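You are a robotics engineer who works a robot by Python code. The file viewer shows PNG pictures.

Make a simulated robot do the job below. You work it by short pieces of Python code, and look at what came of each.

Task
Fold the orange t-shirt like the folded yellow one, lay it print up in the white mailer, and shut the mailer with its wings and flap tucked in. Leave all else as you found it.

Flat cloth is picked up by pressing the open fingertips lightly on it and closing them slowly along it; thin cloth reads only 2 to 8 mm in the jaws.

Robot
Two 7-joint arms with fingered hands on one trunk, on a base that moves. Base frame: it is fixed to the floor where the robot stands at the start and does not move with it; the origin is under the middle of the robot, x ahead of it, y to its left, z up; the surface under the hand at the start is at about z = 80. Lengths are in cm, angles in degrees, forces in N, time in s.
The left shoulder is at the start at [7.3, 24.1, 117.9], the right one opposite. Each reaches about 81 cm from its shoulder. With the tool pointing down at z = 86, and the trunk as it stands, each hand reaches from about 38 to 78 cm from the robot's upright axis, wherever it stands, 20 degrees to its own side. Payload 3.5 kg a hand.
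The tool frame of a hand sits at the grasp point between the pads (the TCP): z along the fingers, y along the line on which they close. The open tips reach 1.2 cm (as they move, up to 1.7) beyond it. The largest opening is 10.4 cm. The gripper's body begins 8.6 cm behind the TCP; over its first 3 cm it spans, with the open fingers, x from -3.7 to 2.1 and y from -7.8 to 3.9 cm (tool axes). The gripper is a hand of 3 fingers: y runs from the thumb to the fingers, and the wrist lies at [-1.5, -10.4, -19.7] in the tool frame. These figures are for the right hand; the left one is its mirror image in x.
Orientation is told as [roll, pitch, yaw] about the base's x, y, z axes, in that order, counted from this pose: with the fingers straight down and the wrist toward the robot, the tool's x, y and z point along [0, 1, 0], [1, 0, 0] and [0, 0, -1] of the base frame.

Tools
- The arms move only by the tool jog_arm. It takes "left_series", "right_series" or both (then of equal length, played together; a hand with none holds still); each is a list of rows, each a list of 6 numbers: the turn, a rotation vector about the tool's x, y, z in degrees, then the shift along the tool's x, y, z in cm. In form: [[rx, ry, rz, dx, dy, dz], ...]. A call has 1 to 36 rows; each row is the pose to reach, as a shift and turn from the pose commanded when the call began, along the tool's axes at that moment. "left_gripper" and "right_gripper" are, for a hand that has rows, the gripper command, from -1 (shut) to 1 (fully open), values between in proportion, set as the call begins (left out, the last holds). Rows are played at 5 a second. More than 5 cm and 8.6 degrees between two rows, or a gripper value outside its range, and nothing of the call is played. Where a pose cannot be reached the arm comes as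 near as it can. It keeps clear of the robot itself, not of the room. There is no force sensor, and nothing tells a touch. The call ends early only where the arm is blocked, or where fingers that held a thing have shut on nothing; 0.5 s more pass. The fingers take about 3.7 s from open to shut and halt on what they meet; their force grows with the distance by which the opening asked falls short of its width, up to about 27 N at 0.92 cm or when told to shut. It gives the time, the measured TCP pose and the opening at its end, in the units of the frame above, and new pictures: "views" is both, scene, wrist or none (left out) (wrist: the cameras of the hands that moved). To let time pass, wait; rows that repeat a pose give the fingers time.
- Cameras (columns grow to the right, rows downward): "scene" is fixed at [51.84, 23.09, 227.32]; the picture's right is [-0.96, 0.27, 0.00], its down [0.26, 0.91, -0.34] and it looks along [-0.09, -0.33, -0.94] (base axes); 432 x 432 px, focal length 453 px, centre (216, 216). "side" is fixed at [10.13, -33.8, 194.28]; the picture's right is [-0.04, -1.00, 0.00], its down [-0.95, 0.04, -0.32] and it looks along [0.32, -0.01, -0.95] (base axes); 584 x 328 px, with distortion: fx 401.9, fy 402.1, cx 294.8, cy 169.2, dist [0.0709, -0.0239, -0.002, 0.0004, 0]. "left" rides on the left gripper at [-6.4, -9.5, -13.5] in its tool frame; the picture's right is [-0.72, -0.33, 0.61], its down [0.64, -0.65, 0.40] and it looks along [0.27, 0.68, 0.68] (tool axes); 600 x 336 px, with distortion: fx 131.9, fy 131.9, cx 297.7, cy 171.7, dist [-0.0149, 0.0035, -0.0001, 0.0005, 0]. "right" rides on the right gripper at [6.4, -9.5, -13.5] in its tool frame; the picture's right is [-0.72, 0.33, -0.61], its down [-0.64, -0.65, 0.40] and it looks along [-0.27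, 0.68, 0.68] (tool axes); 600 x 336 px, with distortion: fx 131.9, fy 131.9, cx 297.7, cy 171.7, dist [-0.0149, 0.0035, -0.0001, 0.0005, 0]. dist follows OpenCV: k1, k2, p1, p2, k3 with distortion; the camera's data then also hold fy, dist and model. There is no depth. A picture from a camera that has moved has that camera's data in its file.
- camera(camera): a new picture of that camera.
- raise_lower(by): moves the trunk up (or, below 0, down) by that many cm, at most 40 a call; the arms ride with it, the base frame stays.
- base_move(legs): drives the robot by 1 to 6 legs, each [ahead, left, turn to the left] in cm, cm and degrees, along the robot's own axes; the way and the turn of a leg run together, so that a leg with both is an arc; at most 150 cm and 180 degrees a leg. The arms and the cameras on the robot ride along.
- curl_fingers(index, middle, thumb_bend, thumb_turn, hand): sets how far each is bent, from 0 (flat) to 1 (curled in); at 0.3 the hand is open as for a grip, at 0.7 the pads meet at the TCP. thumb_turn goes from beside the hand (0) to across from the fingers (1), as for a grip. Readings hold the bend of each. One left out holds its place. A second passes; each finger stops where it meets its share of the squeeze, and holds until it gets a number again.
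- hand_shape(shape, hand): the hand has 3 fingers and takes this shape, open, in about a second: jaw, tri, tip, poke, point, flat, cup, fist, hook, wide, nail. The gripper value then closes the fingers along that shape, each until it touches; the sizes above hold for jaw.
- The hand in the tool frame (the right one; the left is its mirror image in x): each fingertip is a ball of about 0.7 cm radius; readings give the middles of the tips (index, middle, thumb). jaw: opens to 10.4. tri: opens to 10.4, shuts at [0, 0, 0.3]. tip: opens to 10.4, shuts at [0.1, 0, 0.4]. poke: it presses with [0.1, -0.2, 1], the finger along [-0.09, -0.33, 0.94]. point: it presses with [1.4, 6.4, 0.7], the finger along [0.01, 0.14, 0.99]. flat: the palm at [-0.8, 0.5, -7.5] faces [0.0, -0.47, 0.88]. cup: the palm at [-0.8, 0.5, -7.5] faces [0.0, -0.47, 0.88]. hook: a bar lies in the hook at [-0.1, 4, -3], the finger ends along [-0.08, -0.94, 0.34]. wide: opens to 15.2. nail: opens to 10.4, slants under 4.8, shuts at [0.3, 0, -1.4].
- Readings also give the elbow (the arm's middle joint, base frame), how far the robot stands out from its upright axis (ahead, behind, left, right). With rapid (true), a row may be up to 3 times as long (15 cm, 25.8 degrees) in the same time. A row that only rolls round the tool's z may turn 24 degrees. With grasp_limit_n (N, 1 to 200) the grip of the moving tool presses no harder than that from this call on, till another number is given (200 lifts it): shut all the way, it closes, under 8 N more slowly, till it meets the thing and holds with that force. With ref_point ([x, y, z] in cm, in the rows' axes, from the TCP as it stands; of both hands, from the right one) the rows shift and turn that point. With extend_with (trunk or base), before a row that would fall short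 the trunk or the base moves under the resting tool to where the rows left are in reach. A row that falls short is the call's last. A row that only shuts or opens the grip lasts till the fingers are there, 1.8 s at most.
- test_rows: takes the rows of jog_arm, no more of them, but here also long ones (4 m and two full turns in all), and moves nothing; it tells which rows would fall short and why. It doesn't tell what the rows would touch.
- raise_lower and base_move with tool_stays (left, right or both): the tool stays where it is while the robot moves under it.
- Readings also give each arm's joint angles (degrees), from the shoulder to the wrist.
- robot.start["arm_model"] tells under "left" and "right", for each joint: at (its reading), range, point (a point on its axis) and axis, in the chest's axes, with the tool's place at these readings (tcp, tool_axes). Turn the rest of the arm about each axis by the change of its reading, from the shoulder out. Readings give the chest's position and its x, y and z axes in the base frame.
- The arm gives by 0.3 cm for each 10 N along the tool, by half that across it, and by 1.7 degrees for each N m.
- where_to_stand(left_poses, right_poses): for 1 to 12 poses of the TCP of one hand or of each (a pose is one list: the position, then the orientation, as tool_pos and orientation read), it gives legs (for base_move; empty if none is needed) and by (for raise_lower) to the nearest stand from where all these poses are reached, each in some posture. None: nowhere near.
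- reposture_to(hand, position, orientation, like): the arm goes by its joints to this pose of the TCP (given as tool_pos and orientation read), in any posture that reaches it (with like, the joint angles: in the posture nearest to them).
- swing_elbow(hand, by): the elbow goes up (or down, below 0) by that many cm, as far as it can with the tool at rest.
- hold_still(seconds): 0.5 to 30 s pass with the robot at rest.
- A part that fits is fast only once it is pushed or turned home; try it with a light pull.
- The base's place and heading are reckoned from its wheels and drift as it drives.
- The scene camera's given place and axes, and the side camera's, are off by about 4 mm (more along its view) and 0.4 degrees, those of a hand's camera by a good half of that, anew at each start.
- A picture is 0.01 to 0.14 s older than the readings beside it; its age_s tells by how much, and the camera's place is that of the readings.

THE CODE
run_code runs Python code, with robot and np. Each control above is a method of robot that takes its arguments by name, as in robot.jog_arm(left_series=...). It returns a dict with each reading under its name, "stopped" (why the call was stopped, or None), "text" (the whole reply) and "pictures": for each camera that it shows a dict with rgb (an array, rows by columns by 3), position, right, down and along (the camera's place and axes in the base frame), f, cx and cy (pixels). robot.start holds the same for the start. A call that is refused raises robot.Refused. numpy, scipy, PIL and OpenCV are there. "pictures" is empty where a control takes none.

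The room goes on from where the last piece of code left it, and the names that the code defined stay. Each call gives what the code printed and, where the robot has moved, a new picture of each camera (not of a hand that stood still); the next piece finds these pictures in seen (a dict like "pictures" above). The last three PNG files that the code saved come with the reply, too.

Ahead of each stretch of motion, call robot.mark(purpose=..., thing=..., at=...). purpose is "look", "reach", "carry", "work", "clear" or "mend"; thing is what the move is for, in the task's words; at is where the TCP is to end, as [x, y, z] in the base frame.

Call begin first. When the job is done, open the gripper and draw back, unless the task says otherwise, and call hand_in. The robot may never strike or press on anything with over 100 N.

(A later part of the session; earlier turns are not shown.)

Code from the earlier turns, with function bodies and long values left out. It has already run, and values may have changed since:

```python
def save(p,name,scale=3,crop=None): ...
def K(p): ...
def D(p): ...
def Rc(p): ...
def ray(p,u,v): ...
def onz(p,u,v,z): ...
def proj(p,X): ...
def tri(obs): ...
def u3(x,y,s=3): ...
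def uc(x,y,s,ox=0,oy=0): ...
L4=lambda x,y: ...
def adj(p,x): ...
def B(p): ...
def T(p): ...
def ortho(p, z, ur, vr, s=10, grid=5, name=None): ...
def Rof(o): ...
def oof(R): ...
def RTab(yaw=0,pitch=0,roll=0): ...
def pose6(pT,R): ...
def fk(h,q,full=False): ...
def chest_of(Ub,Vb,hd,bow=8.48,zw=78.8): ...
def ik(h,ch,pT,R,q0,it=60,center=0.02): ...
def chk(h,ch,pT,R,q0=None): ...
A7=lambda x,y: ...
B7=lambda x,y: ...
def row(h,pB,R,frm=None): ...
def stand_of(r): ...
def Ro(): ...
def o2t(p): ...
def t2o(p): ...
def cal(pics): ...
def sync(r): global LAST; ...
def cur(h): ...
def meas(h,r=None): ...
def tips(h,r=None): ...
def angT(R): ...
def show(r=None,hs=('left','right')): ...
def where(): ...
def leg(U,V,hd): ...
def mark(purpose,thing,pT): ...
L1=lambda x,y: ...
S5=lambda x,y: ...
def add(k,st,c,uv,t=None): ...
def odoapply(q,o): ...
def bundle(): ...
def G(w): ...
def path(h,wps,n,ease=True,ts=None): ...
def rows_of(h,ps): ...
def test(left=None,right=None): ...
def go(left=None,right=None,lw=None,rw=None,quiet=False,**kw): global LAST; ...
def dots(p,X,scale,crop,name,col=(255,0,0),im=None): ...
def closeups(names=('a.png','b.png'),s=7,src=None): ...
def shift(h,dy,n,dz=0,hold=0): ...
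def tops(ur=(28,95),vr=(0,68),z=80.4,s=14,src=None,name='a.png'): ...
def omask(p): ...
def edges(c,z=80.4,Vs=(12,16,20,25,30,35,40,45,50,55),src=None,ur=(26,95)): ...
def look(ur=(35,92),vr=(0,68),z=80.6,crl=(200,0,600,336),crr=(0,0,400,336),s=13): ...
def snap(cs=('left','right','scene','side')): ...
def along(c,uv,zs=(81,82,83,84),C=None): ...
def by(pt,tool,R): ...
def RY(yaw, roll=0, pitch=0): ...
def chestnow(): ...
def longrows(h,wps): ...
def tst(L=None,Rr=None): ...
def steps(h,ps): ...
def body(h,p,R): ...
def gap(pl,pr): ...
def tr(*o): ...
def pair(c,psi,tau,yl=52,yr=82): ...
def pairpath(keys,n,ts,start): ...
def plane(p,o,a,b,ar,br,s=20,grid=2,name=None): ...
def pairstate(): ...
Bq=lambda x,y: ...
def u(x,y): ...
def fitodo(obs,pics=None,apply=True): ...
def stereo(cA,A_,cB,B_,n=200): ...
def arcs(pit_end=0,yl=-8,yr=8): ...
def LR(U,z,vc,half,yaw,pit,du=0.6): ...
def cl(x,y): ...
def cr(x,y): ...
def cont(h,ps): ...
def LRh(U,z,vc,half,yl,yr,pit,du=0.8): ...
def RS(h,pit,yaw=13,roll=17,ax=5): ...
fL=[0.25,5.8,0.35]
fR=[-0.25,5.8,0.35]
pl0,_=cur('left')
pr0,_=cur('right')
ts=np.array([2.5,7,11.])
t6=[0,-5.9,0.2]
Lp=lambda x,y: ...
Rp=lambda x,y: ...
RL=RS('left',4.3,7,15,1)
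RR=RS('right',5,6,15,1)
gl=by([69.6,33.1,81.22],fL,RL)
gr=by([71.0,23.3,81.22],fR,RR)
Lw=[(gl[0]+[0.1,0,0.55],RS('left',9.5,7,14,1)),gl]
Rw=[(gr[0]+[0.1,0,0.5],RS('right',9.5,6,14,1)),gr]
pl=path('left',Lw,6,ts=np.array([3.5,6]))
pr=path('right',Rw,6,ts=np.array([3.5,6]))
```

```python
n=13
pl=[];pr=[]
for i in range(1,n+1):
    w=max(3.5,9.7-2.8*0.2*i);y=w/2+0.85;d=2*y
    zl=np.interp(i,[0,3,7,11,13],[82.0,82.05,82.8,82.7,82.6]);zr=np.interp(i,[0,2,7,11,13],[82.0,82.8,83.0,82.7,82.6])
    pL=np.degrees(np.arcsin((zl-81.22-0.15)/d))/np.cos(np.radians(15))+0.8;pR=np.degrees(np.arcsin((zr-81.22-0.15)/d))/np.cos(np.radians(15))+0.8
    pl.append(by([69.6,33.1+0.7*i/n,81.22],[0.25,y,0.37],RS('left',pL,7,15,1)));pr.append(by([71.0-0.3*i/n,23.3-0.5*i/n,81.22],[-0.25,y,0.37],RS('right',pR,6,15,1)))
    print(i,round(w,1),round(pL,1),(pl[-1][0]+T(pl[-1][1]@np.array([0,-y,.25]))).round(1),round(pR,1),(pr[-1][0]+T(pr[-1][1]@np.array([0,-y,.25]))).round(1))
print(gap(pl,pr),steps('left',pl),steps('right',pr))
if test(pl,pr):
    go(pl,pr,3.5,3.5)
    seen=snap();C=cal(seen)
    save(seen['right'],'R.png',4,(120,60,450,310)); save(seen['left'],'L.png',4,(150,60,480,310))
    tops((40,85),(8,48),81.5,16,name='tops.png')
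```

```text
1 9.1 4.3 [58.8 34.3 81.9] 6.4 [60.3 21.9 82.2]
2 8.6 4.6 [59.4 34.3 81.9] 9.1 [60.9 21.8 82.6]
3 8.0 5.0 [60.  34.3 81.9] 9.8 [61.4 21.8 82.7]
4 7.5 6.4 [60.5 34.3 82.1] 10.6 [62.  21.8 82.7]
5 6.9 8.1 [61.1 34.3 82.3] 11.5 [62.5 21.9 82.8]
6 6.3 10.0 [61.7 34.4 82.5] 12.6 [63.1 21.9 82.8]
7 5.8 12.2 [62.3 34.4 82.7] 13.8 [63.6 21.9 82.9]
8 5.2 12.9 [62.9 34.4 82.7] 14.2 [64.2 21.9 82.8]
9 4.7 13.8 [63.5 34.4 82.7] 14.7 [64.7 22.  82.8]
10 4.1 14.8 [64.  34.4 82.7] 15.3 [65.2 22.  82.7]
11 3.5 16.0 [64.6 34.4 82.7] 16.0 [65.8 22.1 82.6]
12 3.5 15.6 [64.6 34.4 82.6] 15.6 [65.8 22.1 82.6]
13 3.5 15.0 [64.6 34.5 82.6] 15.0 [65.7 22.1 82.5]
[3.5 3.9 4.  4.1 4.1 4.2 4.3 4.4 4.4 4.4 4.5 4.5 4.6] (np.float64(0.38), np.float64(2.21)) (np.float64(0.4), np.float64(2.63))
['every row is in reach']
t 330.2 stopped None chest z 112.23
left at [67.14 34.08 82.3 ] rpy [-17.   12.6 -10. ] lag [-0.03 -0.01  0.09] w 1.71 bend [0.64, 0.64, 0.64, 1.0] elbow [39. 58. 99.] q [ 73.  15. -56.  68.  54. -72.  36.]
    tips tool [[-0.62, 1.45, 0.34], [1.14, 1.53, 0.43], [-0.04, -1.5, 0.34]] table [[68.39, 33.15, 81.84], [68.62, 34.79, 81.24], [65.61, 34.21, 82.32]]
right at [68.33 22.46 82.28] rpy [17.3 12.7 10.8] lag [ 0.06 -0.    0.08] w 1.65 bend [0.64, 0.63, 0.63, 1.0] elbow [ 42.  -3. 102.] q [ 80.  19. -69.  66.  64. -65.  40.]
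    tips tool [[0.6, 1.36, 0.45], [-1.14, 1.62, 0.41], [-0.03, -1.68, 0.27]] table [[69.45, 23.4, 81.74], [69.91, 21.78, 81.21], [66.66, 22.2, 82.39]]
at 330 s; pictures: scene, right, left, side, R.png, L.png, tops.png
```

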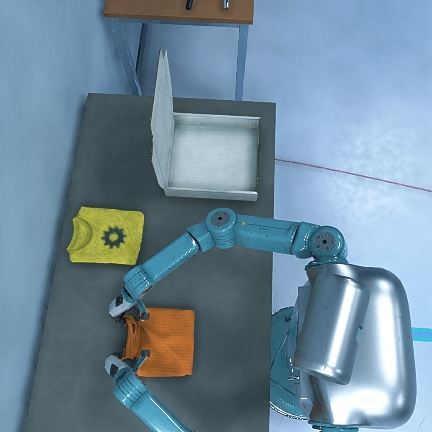

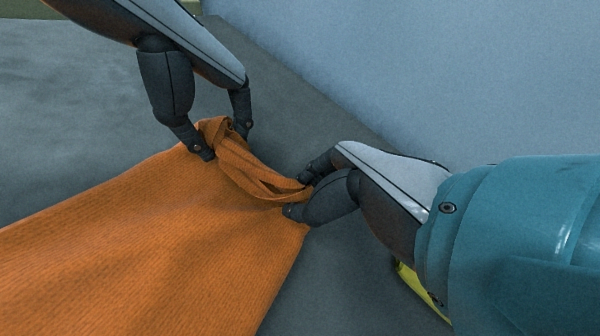

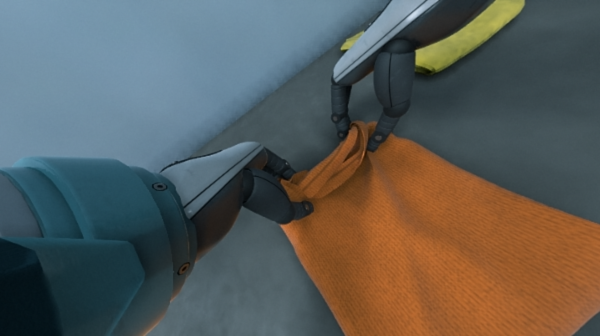

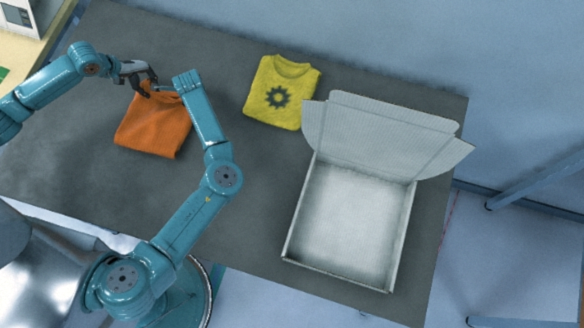

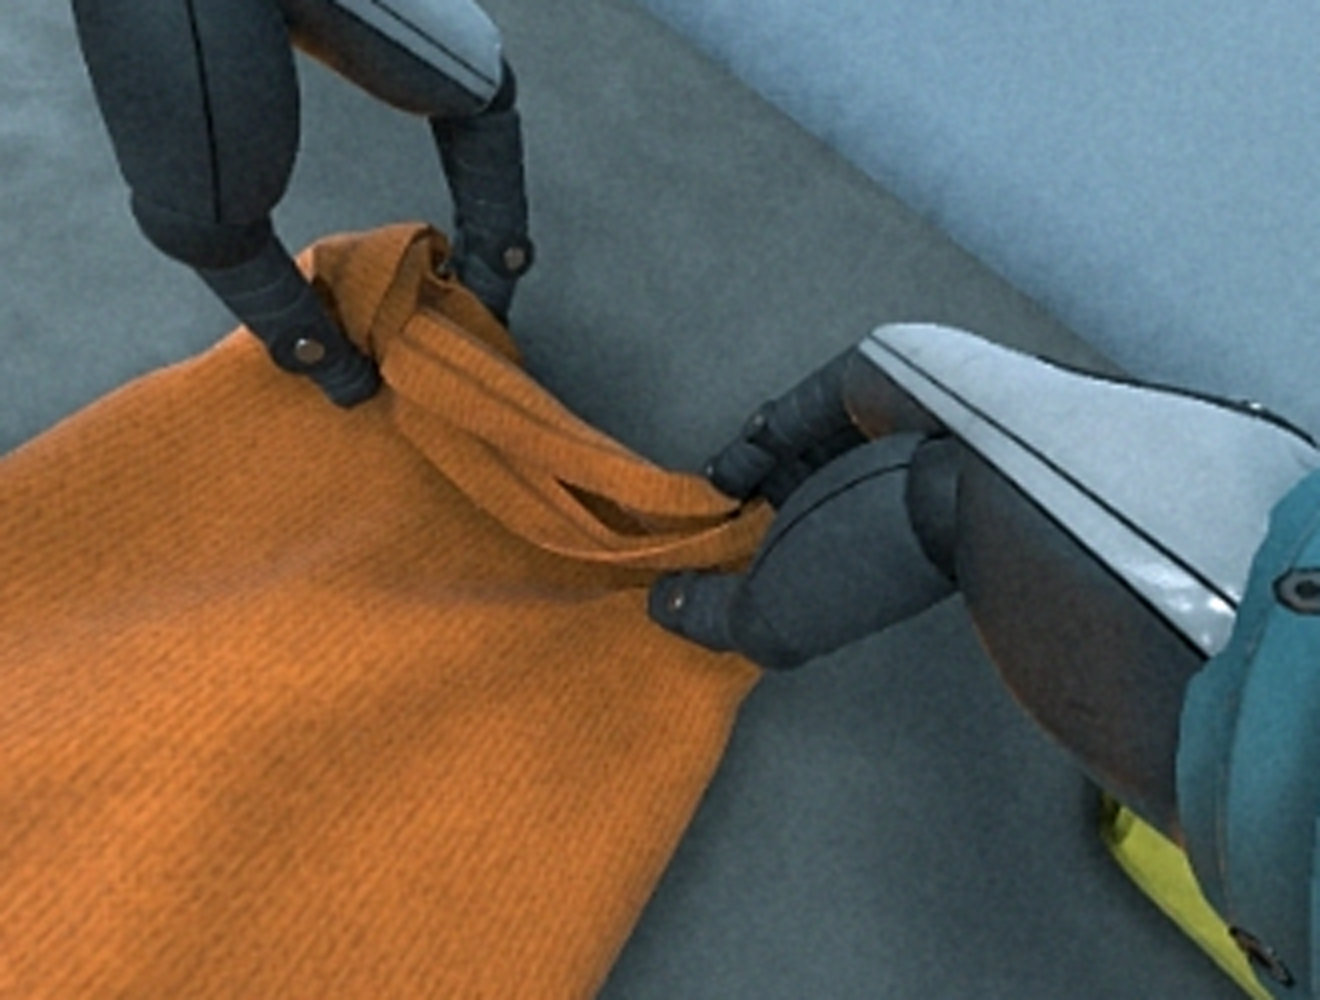

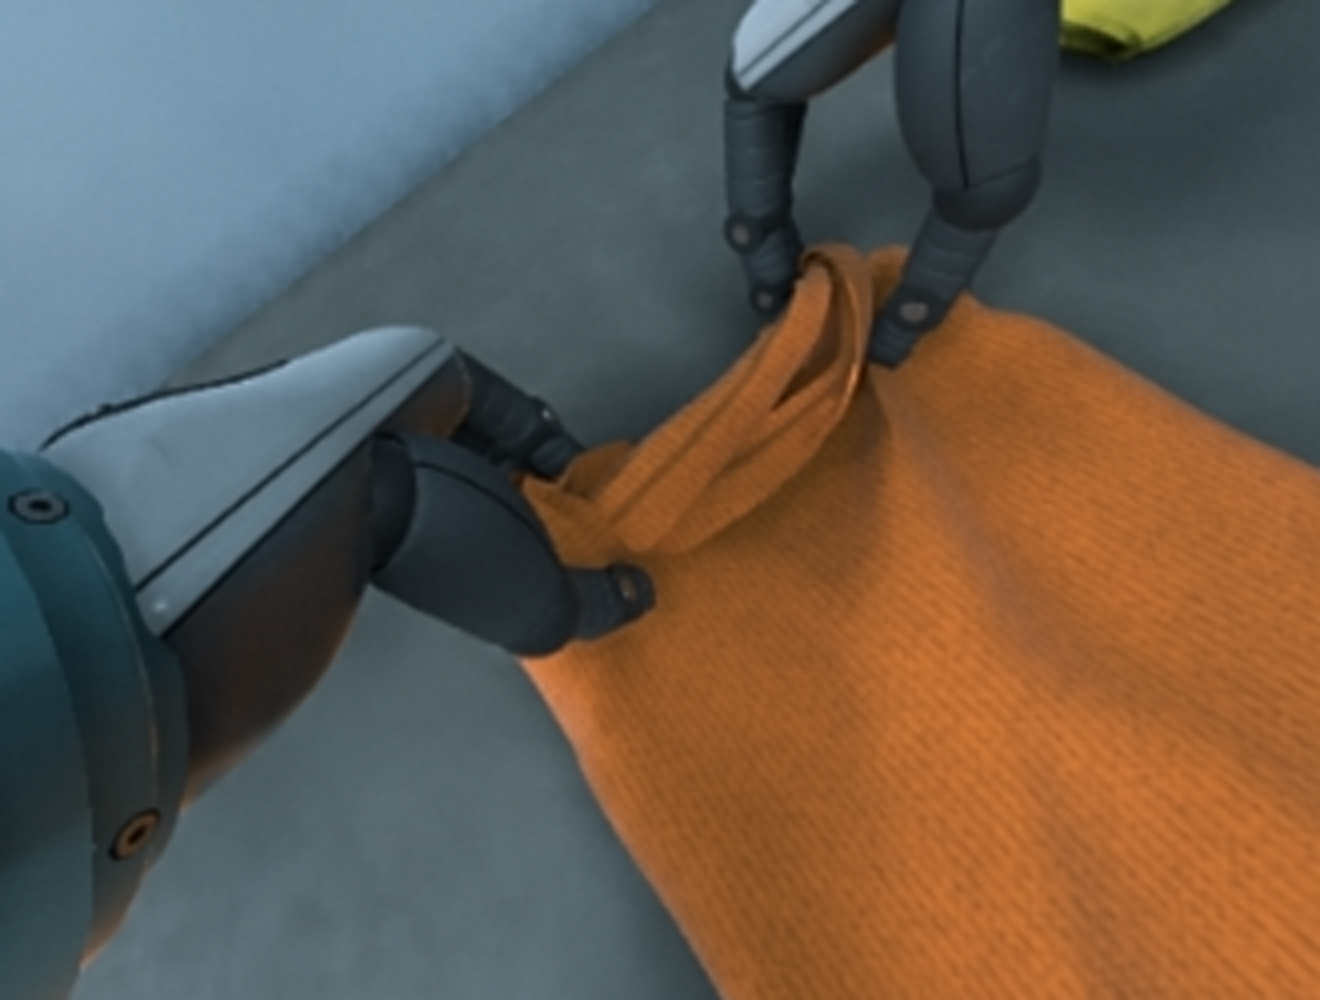

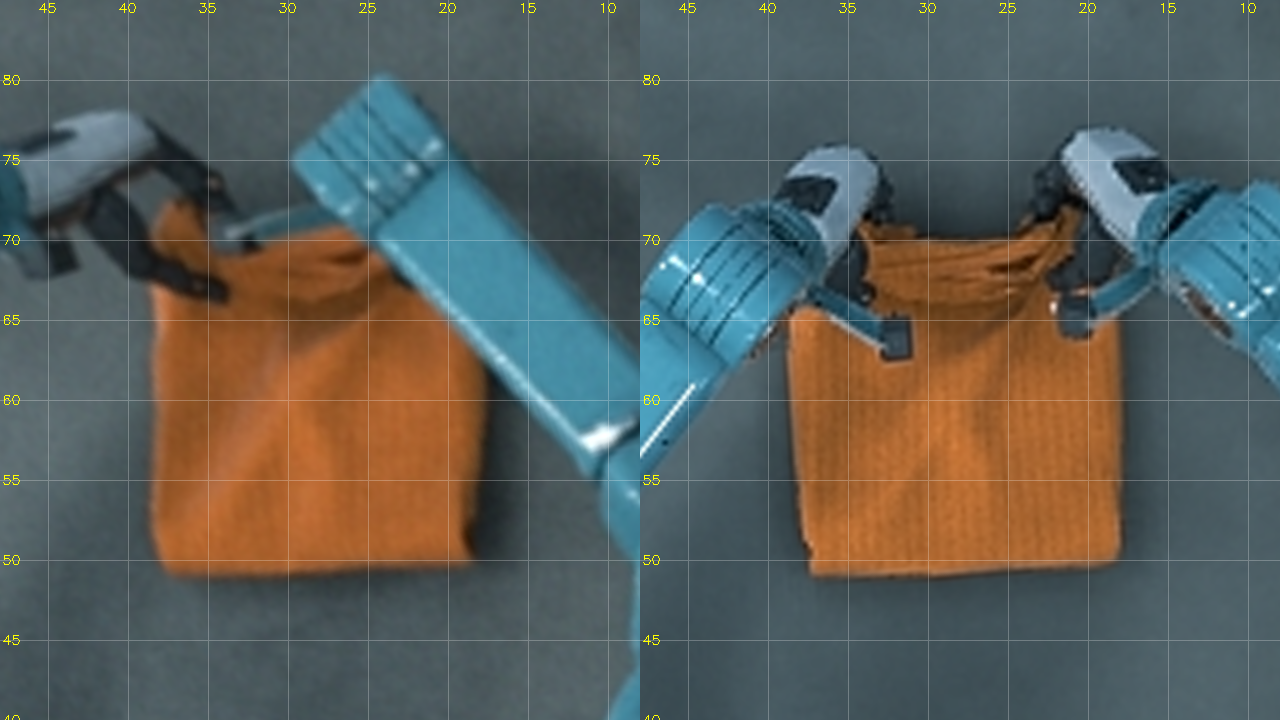

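```python
pl0,Rl0=cur('left');pr0,Rr0=cur('right')
Lw=[(pl0+[0.5,0,0.6],Rl0),(pl0+[1.8,0.2,3.0],RS('left',8,10,14,1)),([68.5,35,88.5],RS('left',5,20,10,1))]
Rw=[(pr0+[0.5,0,0.6],Rr0),(pr0+[1.8,-0.2,3.0],RS('right',8,10,14,1)),([69.3,21.5,88.5],RS('right',5,20,10,1))]
ts=np.array([3,6.5,10.])
pl=path('left',Lw,10,ts=ts,ease=False);pr=path('right',Rw,10,ts=ts,ease=False)
print(gap(pl,pr),steps('left',pl),steps('right',pr))
if test(pl,pr):
    mark('clear','orange t-shirt',pl[-1][0])
    go(pl,pr,4.0,4.0)
    seen=snap();C=cal(seen)
    save(seen['right'],'R.png',6,(150,100,370,280)); save(seen['left'],'L.png',6,(230,100,450,280))
    tops((40,85),(8,48),81.5,16,name='tops.png')
```

```text
[4.6 4.6 4.6 4.7 4.9 5.1 5.3 5.9 6.9 8.1] (np.float64(1.11), np.float64(3.93)) (np.float64(1.16), np.float64(3.81))
['every row is in reach']
t 332.9 stopped None chest z 112.17
left at [68.47 35.01 88.63] rpy [-11.1   1.2 -19.5] lag [-0.03  0.01  0.13] w 3.93 bend [0.54, 0.55, 0.55, 1.0] elbow [ 40.  60. 101.] q [ 78.  20. -56.  77.  55. -70.  29.]
    tips tool [[-0.58, 2.76, 0.38], [1.08, 2.74, 0.42], [-0.04, -2.83, 0.34]] table [[70.85, 33.48, 88.31], [71.36, 35.02, 87.95], [65.76, 35.86, 88.36]]
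right at [69.3  21.42 88.58] rpy [11.   1.  21.4] lag [ 0.   -0.08  0.08] w 3.9 bend [0.55, 0.55, 0.55, 1.0] elbow [ 42.  -6. 104.] q [ 85.  25. -70.  76.  63. -62.  32.]
    tips tool [[0.59, 2.69, 0.42], [-1.05, 2.7, 0.36], [-0.03, -2.79, 0.29]] table [[71.56, 23.01, 88.23], [72.16, 21.51, 87.98], [66.69, 20.43, 88.34]]
at 333 s; pictures: scene, right, left, side, R.png, L.png, tops.png
```

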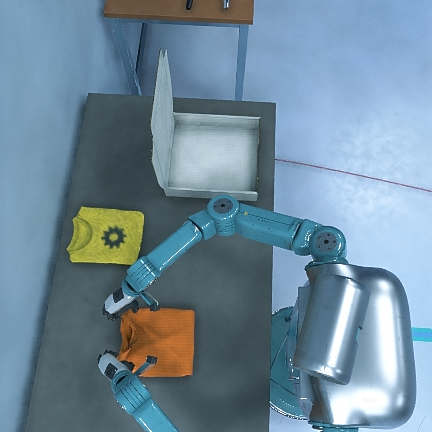

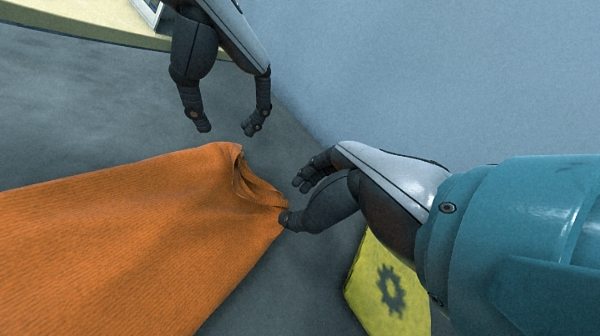

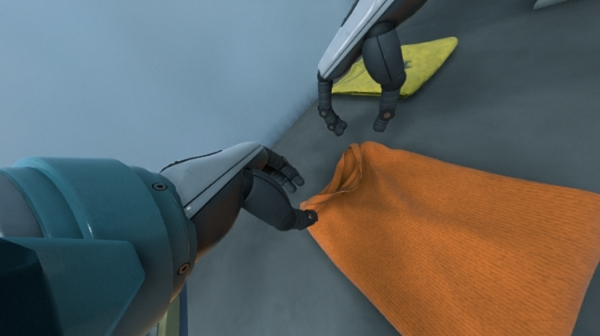

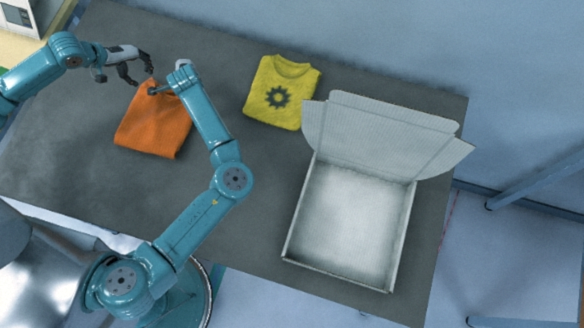

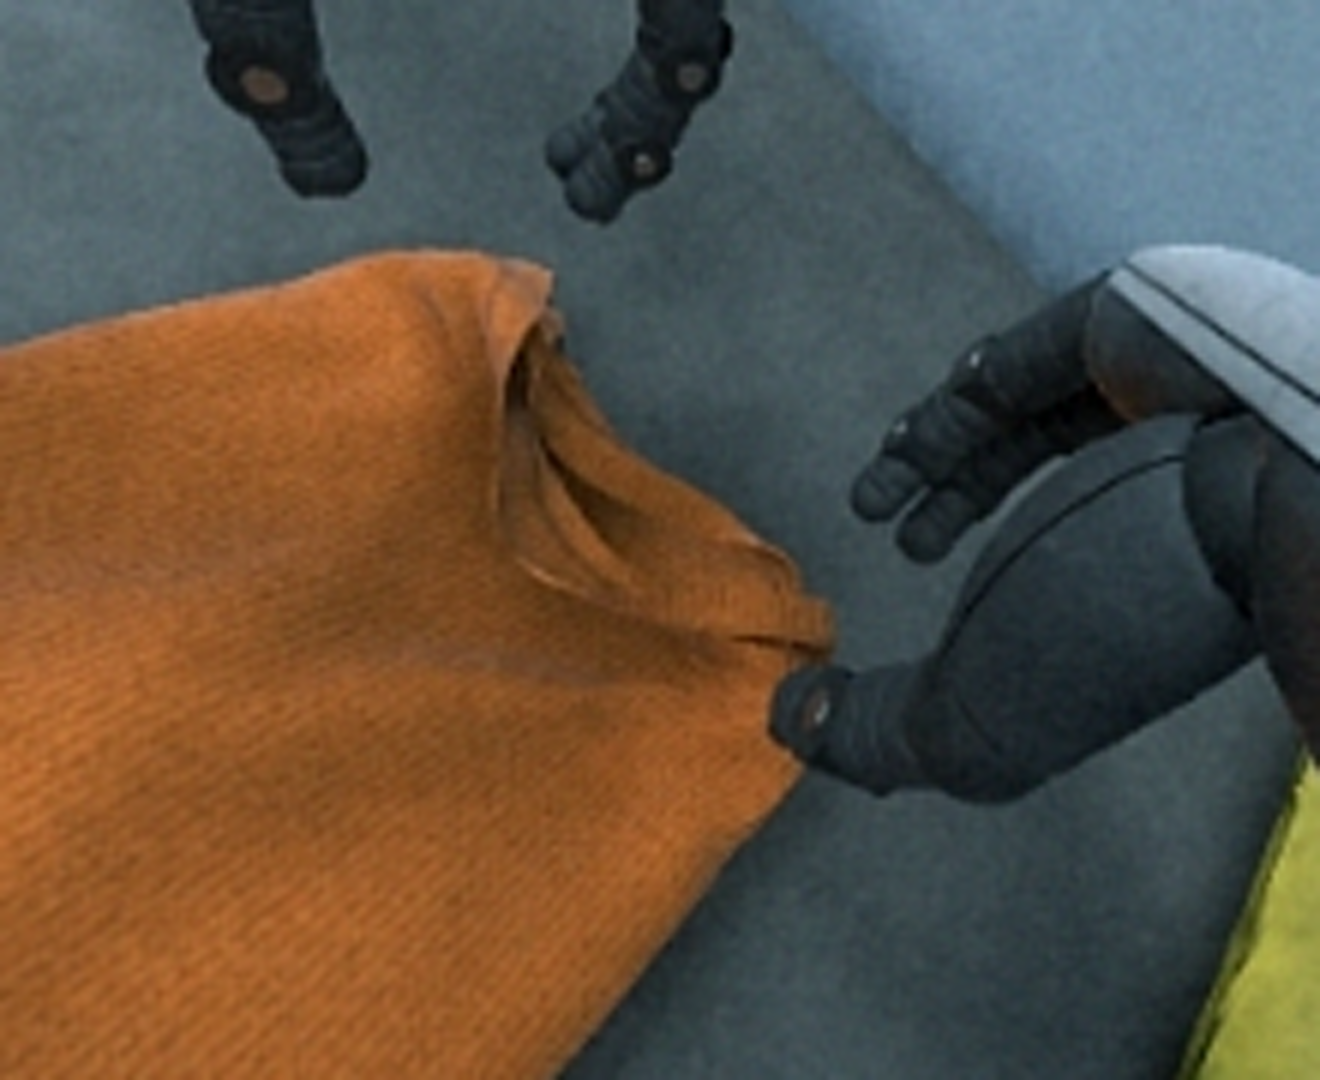

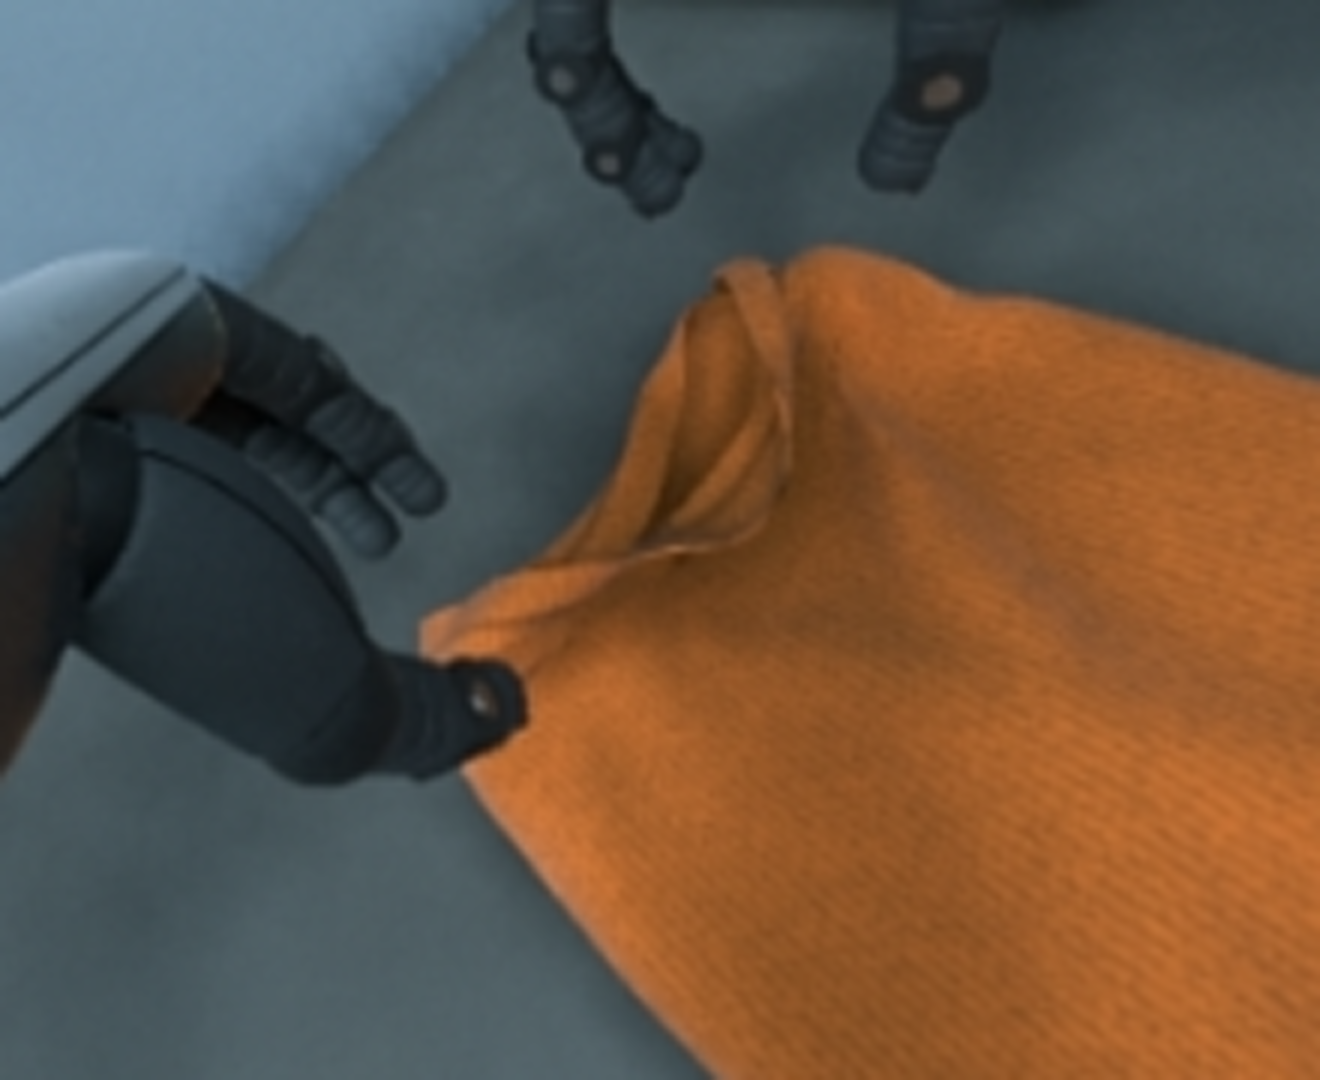

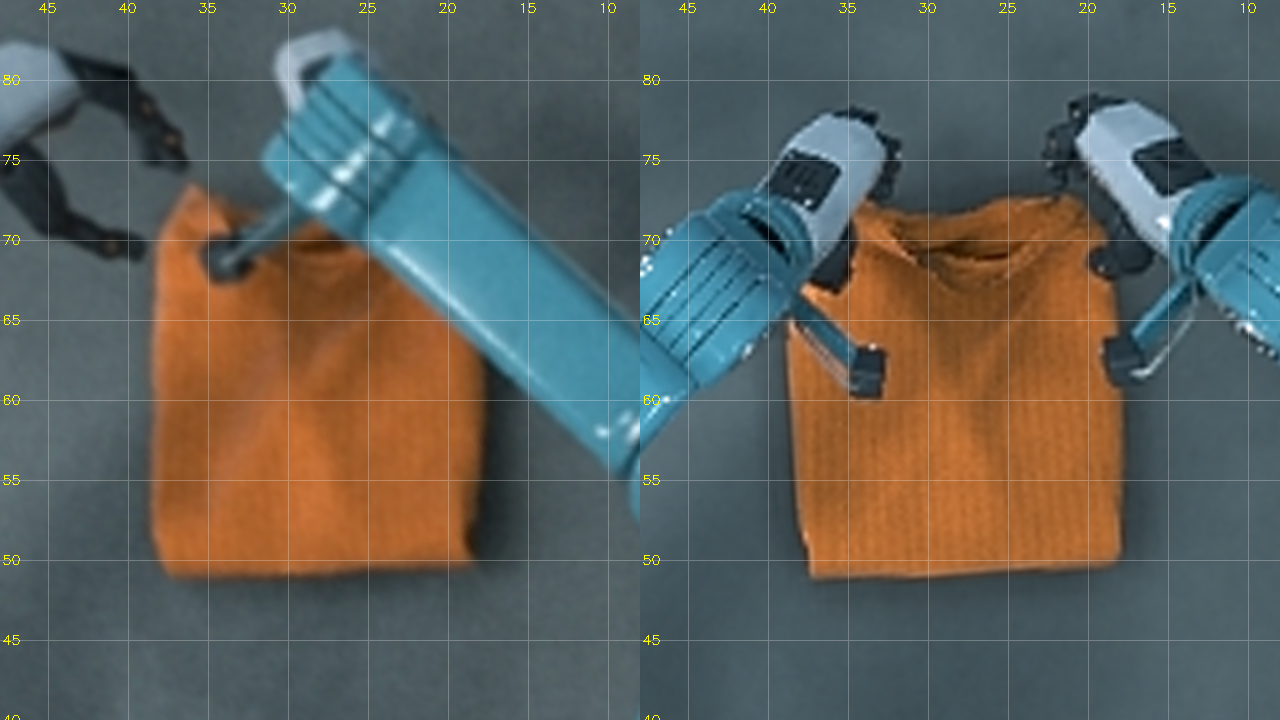

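```python
yv=3.7
RL=RS('left',6.5,15,6,1.5);RR=RS('right',6.5,15,6,1.5)
TL=np.array([66.4,34.7,81.85]);TR=np.array([67.0,22.1,81.85])
gl=by(TL,[0,-yv,0.28],RL);gr=by(TR,[0,-yv,0.28],RR)
print((gl[0]+T(RL@np.array([[-.6,yv,.38],[1.1,yv,.4]]).T).T if False else [(gl[0]+T(RL@np.array(x))).round(2) for x in([-.6,yv-.1,.38],[1.1,yv-.1,.4])]),[(gr[0]+T(RR@np.array(x))).round(2) for x in([.6,yv-.1,.38],[-1.1,yv-.1,.4])])
pl=path('left',[(gl[0]+[0,0,3.2],RL),gl],7);pr=path('right',[(gr[0]+[0,0,3.2],RR),gr],7)
print(gap(pl,pr),steps('left',pl),steps('right',pr))
if test(pl,pr) and gap(pl,pr).min()>1.5:
    mark('reach','orange t-shirt shoulders and hem',gl[0])
    go(pl,pr,5.8,5.8)
    seen=snap();C=cal(seen)
    save(seen['right'],'R.png',6,(150,100,370,280)); save(seen['left'],'L.png',6,(230,100,450,280))
    tops((40,85),(8,48),81.5,16,name='tops.png')
```

```text
[array([73.3 , 32.33, 81.21]), array([73.69, 33.97, 80.97])] [array([73.77, 24.83, 81.26]), array([74.25, 23.21, 81.01])]
[6.2 3.9 1.9 1.3 1.3 1.3 1.3] (np.float64(1.21), np.float64(2.54)) (np.float64(1.23), np.float64(2.25))
['every row is in reach']
at 333 s; pictures: scene, side
```

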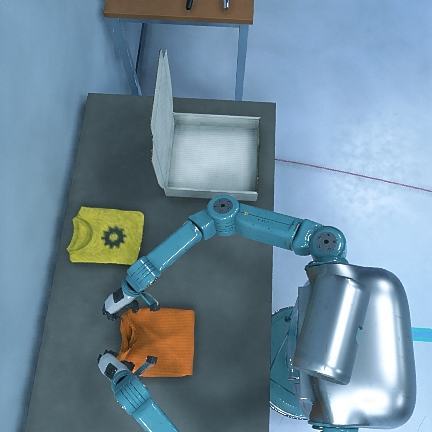

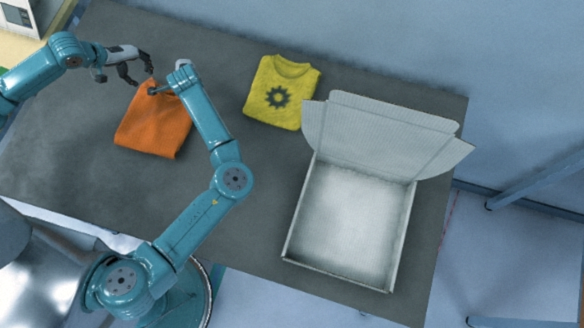

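```python
RL=RS('left',6.5,15,9,1.5);RR=RS('right',6.5,15,9,1.5)
gl=by(TL+[0,0,0.05],[0,-yv,0.28],RL);gr=by(TR+[0,0,0.05],[0,-yv,0.28],RR)
print([(gl[0]+T(RL@np.array(x))).round(2) for x in([-.6,yv-.1,.38],[1.1,yv-.1,.4])],[(gr[0]+T(RR@np.array(x))).round(2) for x in([.6,yv-.1,.38],[-1.1,yv-.1,.4])])
pl=path('left',[(gl[0]+[0,0,3.2],RL),gl],7);pr=path('right',[(gr[0]+[0,0,3.2],RR),gr],7)
print(gap(pl,pr),steps('left',pl),steps('right',pr))
if test(pl,pr) and gap(pl,pr).min()>1.5:
    mark('reach','orange t-shirt shoulders and hem',gl[0])
    go(pl,pr,5.8,5.8)
    seen=snap();C=cal(seen)
    save(seen['right'],'R.png',6,(150,100,370,280)); save(seen['left'],'L.png',6,(230,100,450,280))
    tops((40,85),(8,48),81.5,16,name='tops.png')
```

```text
[array([73.3 , 32.3 , 81.38]), array([73.69, 33.92, 81.06])] [array([73.77, 24.85, 81.45]), array([74.25, 23.25, 81.12])]
[6.7 4.8 3.3 2.9 2.9 2.9 2.9] (np.float64(1.2), np.float64(2.07)) (np.float64(1.21), np.float64(1.73))
['every row is in reach']
t 334.7 stopped None chest z 112.17
left at [69.92 33.77 82.06] rpy [-10.2   4.  -14.4] lag [-0.08 -0.06  0.15] w 5.73 bend [0.47, 0.48, 0.49, 1.0] elbow [40. 57. 99.] q [ 74.  14. -59.  66.  49. -65.  31.]
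    tips tool [[-0.67, 3.62, 0.4], [1.13, 3.6, 0.41], [-0.02, -3.71, 0.4]] table [[73.22, 32.17, 81.53], [73.62, 33.89, 81.21], [66.29, 34.61, 81.93]]
right at [70.6  23.12 82.  ] rpy [10.5  3.4 17.5] lag [ 0.05 -0.04  0.06] w 5.73 bend [0.48, 0.48, 0.49, 1.0] elbow [ 42.  -2. 102.] q [ 81.  18. -72.  65.  58. -58.  34.]
    tips tool [[0.65, 3.61, 0.38], [-1.11, 3.63, 0.43], [-0.07, -3.7, 0.3]] table [[73.81, 24.87, 81.53], [74.33, 23.23, 81.16], [67.07, 21.99, 81.91]]
at 335 s; pictures: scene, right, left, side, R.png, L.png, tops.png
```

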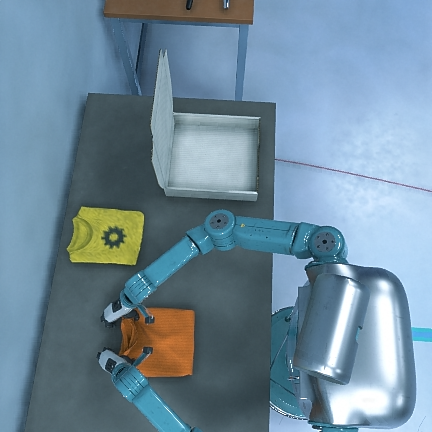

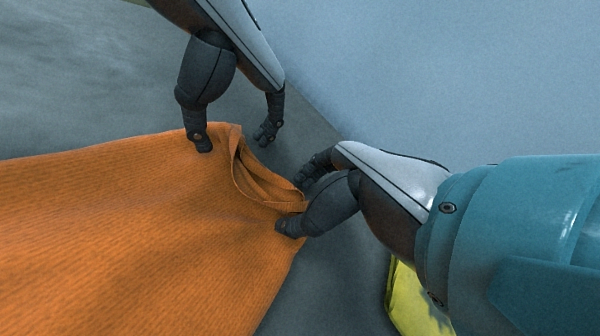

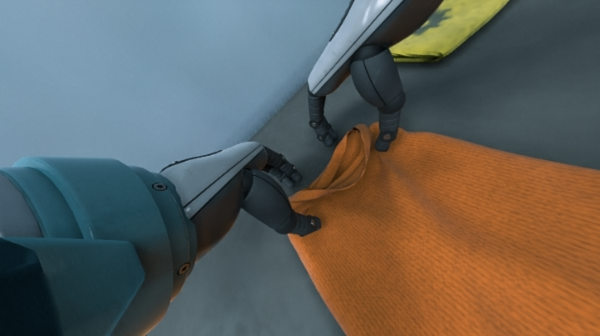

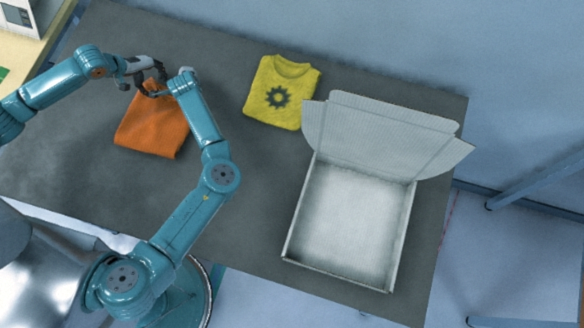

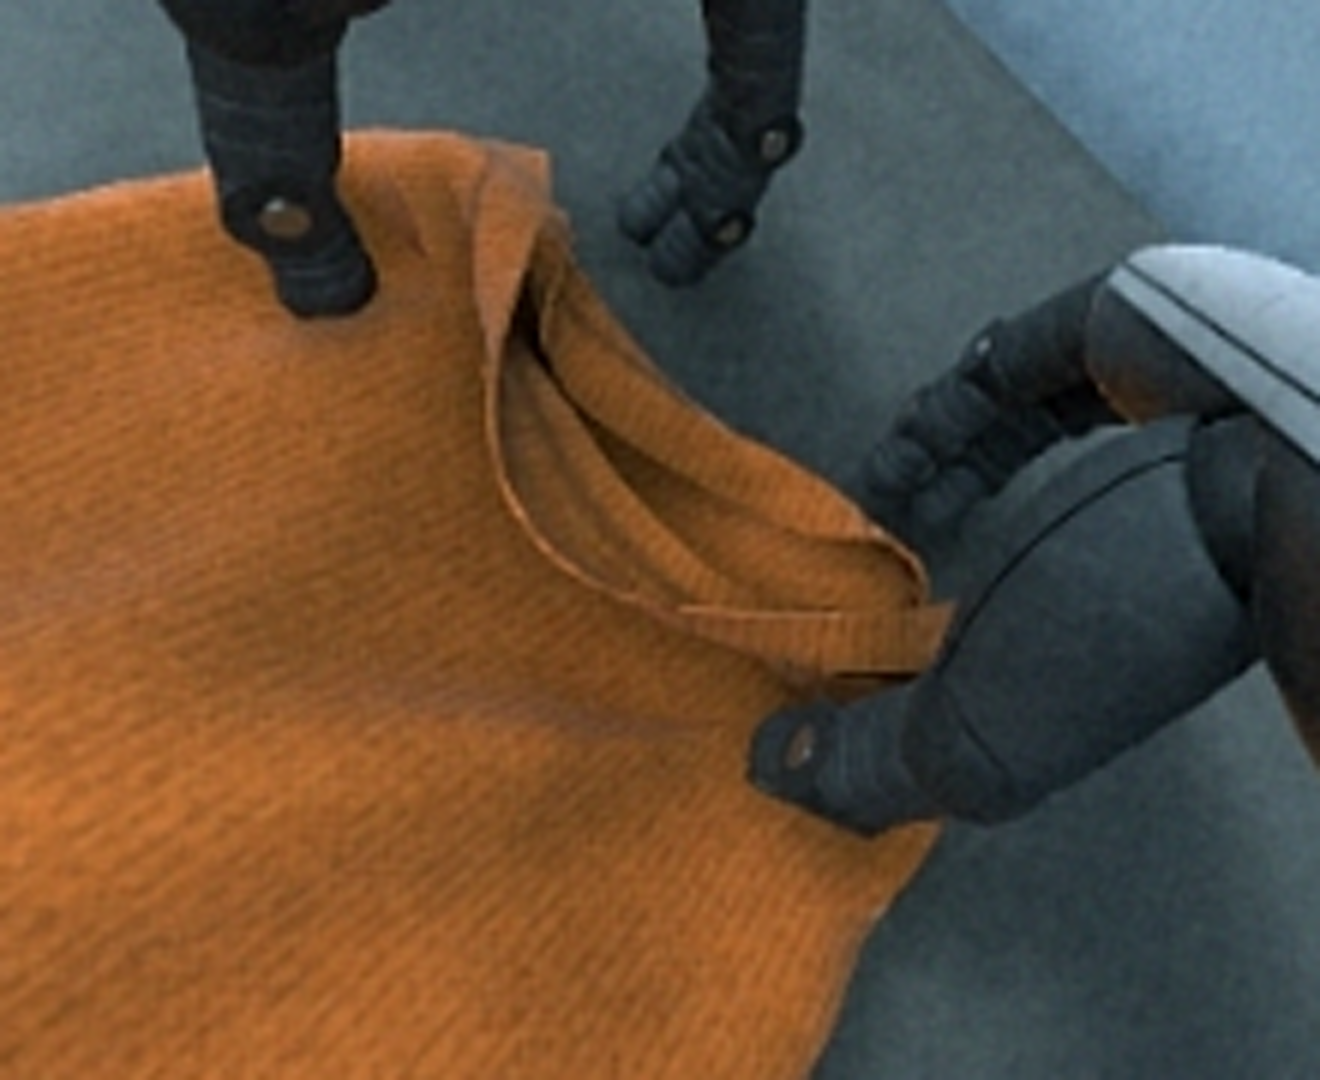

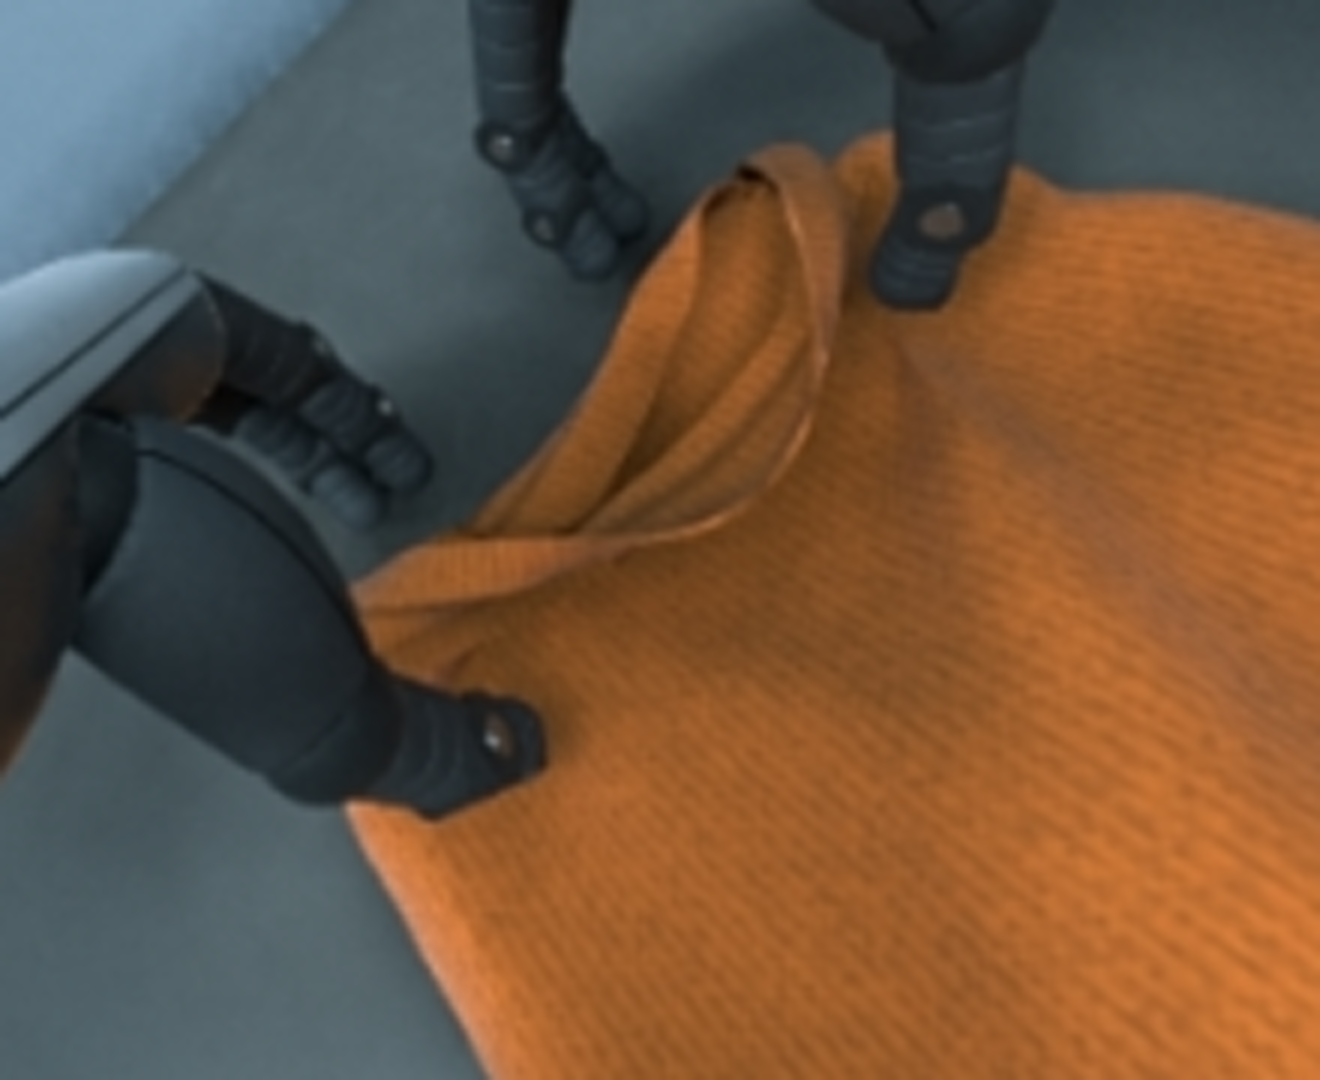

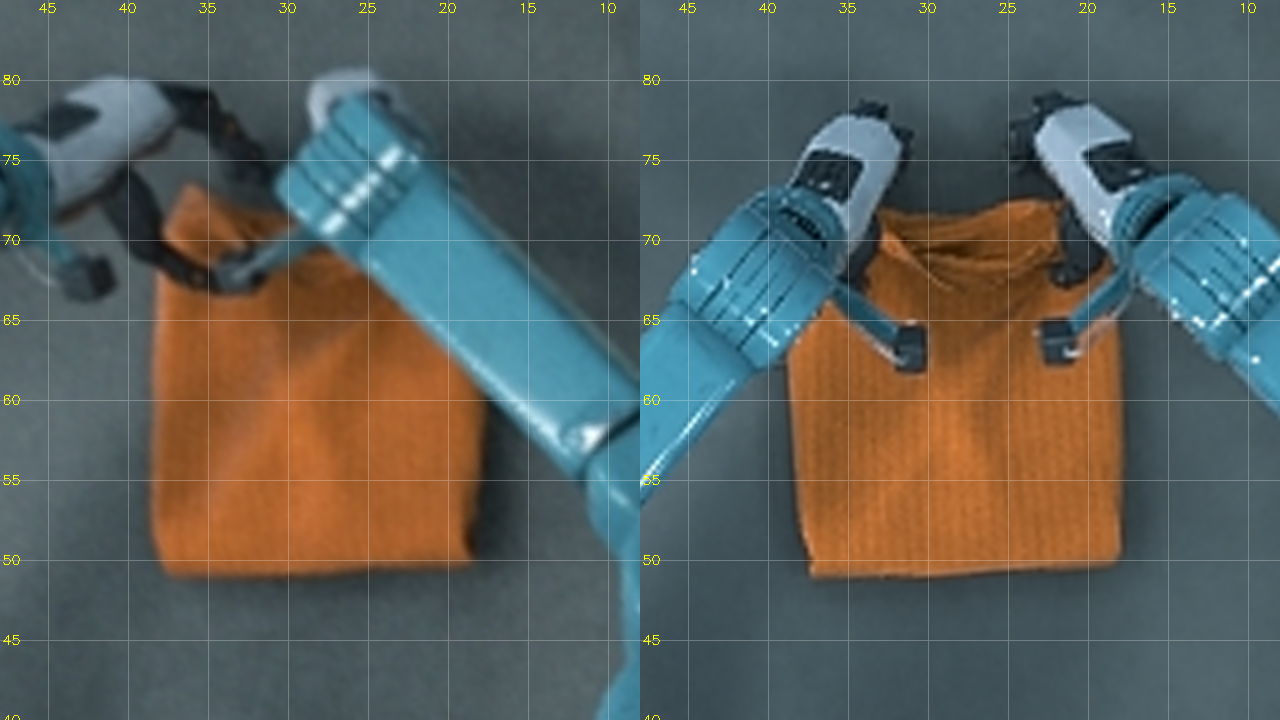

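```python
n=12;pl=[];pr=[]
for i in range(1,n+1):
    w=max(0.3,5.73-3.0*0.2*i);y=w/2+0.82;d=2*y
    zt=np.interp(i,[0,2,8,12],[81.9,81.8,81.68,81.65]);zf=np.interp(i,[0,1,6,9,12],[81.15,81.02,81.0,81.2,81.25])
    p=min(17,np.degrees(np.arcsin((zt-zf)/d))+2.0)
    pl.append(by([TL[0],TL[1],zt],[0,-y,0.33],RS('left',p,15,9,1.5)));pr.append(by([TR[0],TR[1],zt],[0,-y,0.33],RS('right',p,15,9,1.5)))
    print(i,round(w,1),round(p,1),[(pl[-1][0]+T(pl[-1][1]@np.array(x))).round(2) for x in([-.6,y-.1,.38],[1.1,y-.1,.4])])
print(gap(pl,pr),steps('left',pl),steps('right',pr))
if test(pl,pr):
    mark('reach','orange t-shirt shoulders and hem',pl[-1][0])
    go(pl,pr,0,0)
    seen=snap();C=cal(seen)
    save(seen['right'],'R.png',6,(150,100,370,280)); save(seen['left'],'L.png',6,(230,100,450,280))
    tops((40,85),(8,48),81.5,16,name='tops.png')
```

```text
1 5.1 9.0 [array([72.66, 32.42, 81.15]), array([73.05, 34.04, 80.81])]
2 4.5 9.3 [array([72.08, 32.57, 81.14]), array([72.47, 34.19, 80.8 ])]
3 3.9 9.9 [array([71.49, 32.72, 81.14]), array([71.88, 34.33, 80.8 ])]
4 3.3 10.7 [array([70.91, 32.86, 81.14]), array([71.29, 34.48, 80.79])]
5 2.7 11.7 [array([70.32, 33.  , 81.14]), array([70.7 , 34.62, 80.78])]
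6 2.1 13.0 [array([69.73, 33.15, 81.13]), array([70.11, 34.76, 80.77])]
7 1.5 13.5 [array([69.15, 33.3 , 81.2 ]), array([69.54, 34.92, 80.83])]
8 0.9 14.3 [array([68.58, 33.46, 81.26]), array([68.96, 35.07, 80.89])]
9 0.3 15.9 [array([68.  , 33.61, 81.33]), array([68.38, 35.23, 80.95])]
10 0.3 15.4 [array([67.98, 33.62, 81.34]), array([68.35, 35.24, 80.96])]
11 0.3 14.6 [array([67.98, 33.63, 81.36]), array([68.36, 35.24, 80.98])]
12 0.3 13.9 [array([67.99, 33.63, 81.37]), array([68.37, 35.24, 81.  ])]
[3.2 3.3 3.5 3.7 3.9 4.1 4.3 4.5 4.8 4.8 4.7 4.7] (np.float64(0.33), np.float64(2.54)) (np.float64(0.33), np.float64(2.54))
['every row is in reach']
t 337.9 stopped None chest z 112.18
left at [67.36 34.46 81.94] rpy [-11.9  11.  -15.5] lag [-0.04 -0.03  0.16] w 0.0 bend [0.7, 0.71, 0.67, 1.0] elbow [40. 58. 99.] q [ 75.  15. -58.  66.  54. -72.  30.]
    tips tool [[-0.57, 0.36, 0.4], [1.16, 0.29, 0.35], [0.01, -1.35, 0.37]] table [[67.47, 33.76, 81.6], [67.81, 35.44, 81.31], [65.99, 34.77, 81.84]]
right at [67.94 22.4  81.94] rpy [12.9 10.6 18.8] lag [-0.04  0.04  0.15] w 0.0 bend [0.7, 0.71, 0.68, 1.0] elbow [ 42.  -3. 102.] q [ 81.  19. -70.  66.  64. -64.  31.]
    tips tool [[0.59, 0.38, 0.36], [-0.79, 0.21, 0.38], [0.05, -1.44, 0.29]] table [[68.05, 23.13, 81.65], [68.26, 21.78, 81.36], [66.52, 22.03, 81.94]]
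at 338 s; pictures: scene, right, left, side, R.png, L.png, tops.png
```

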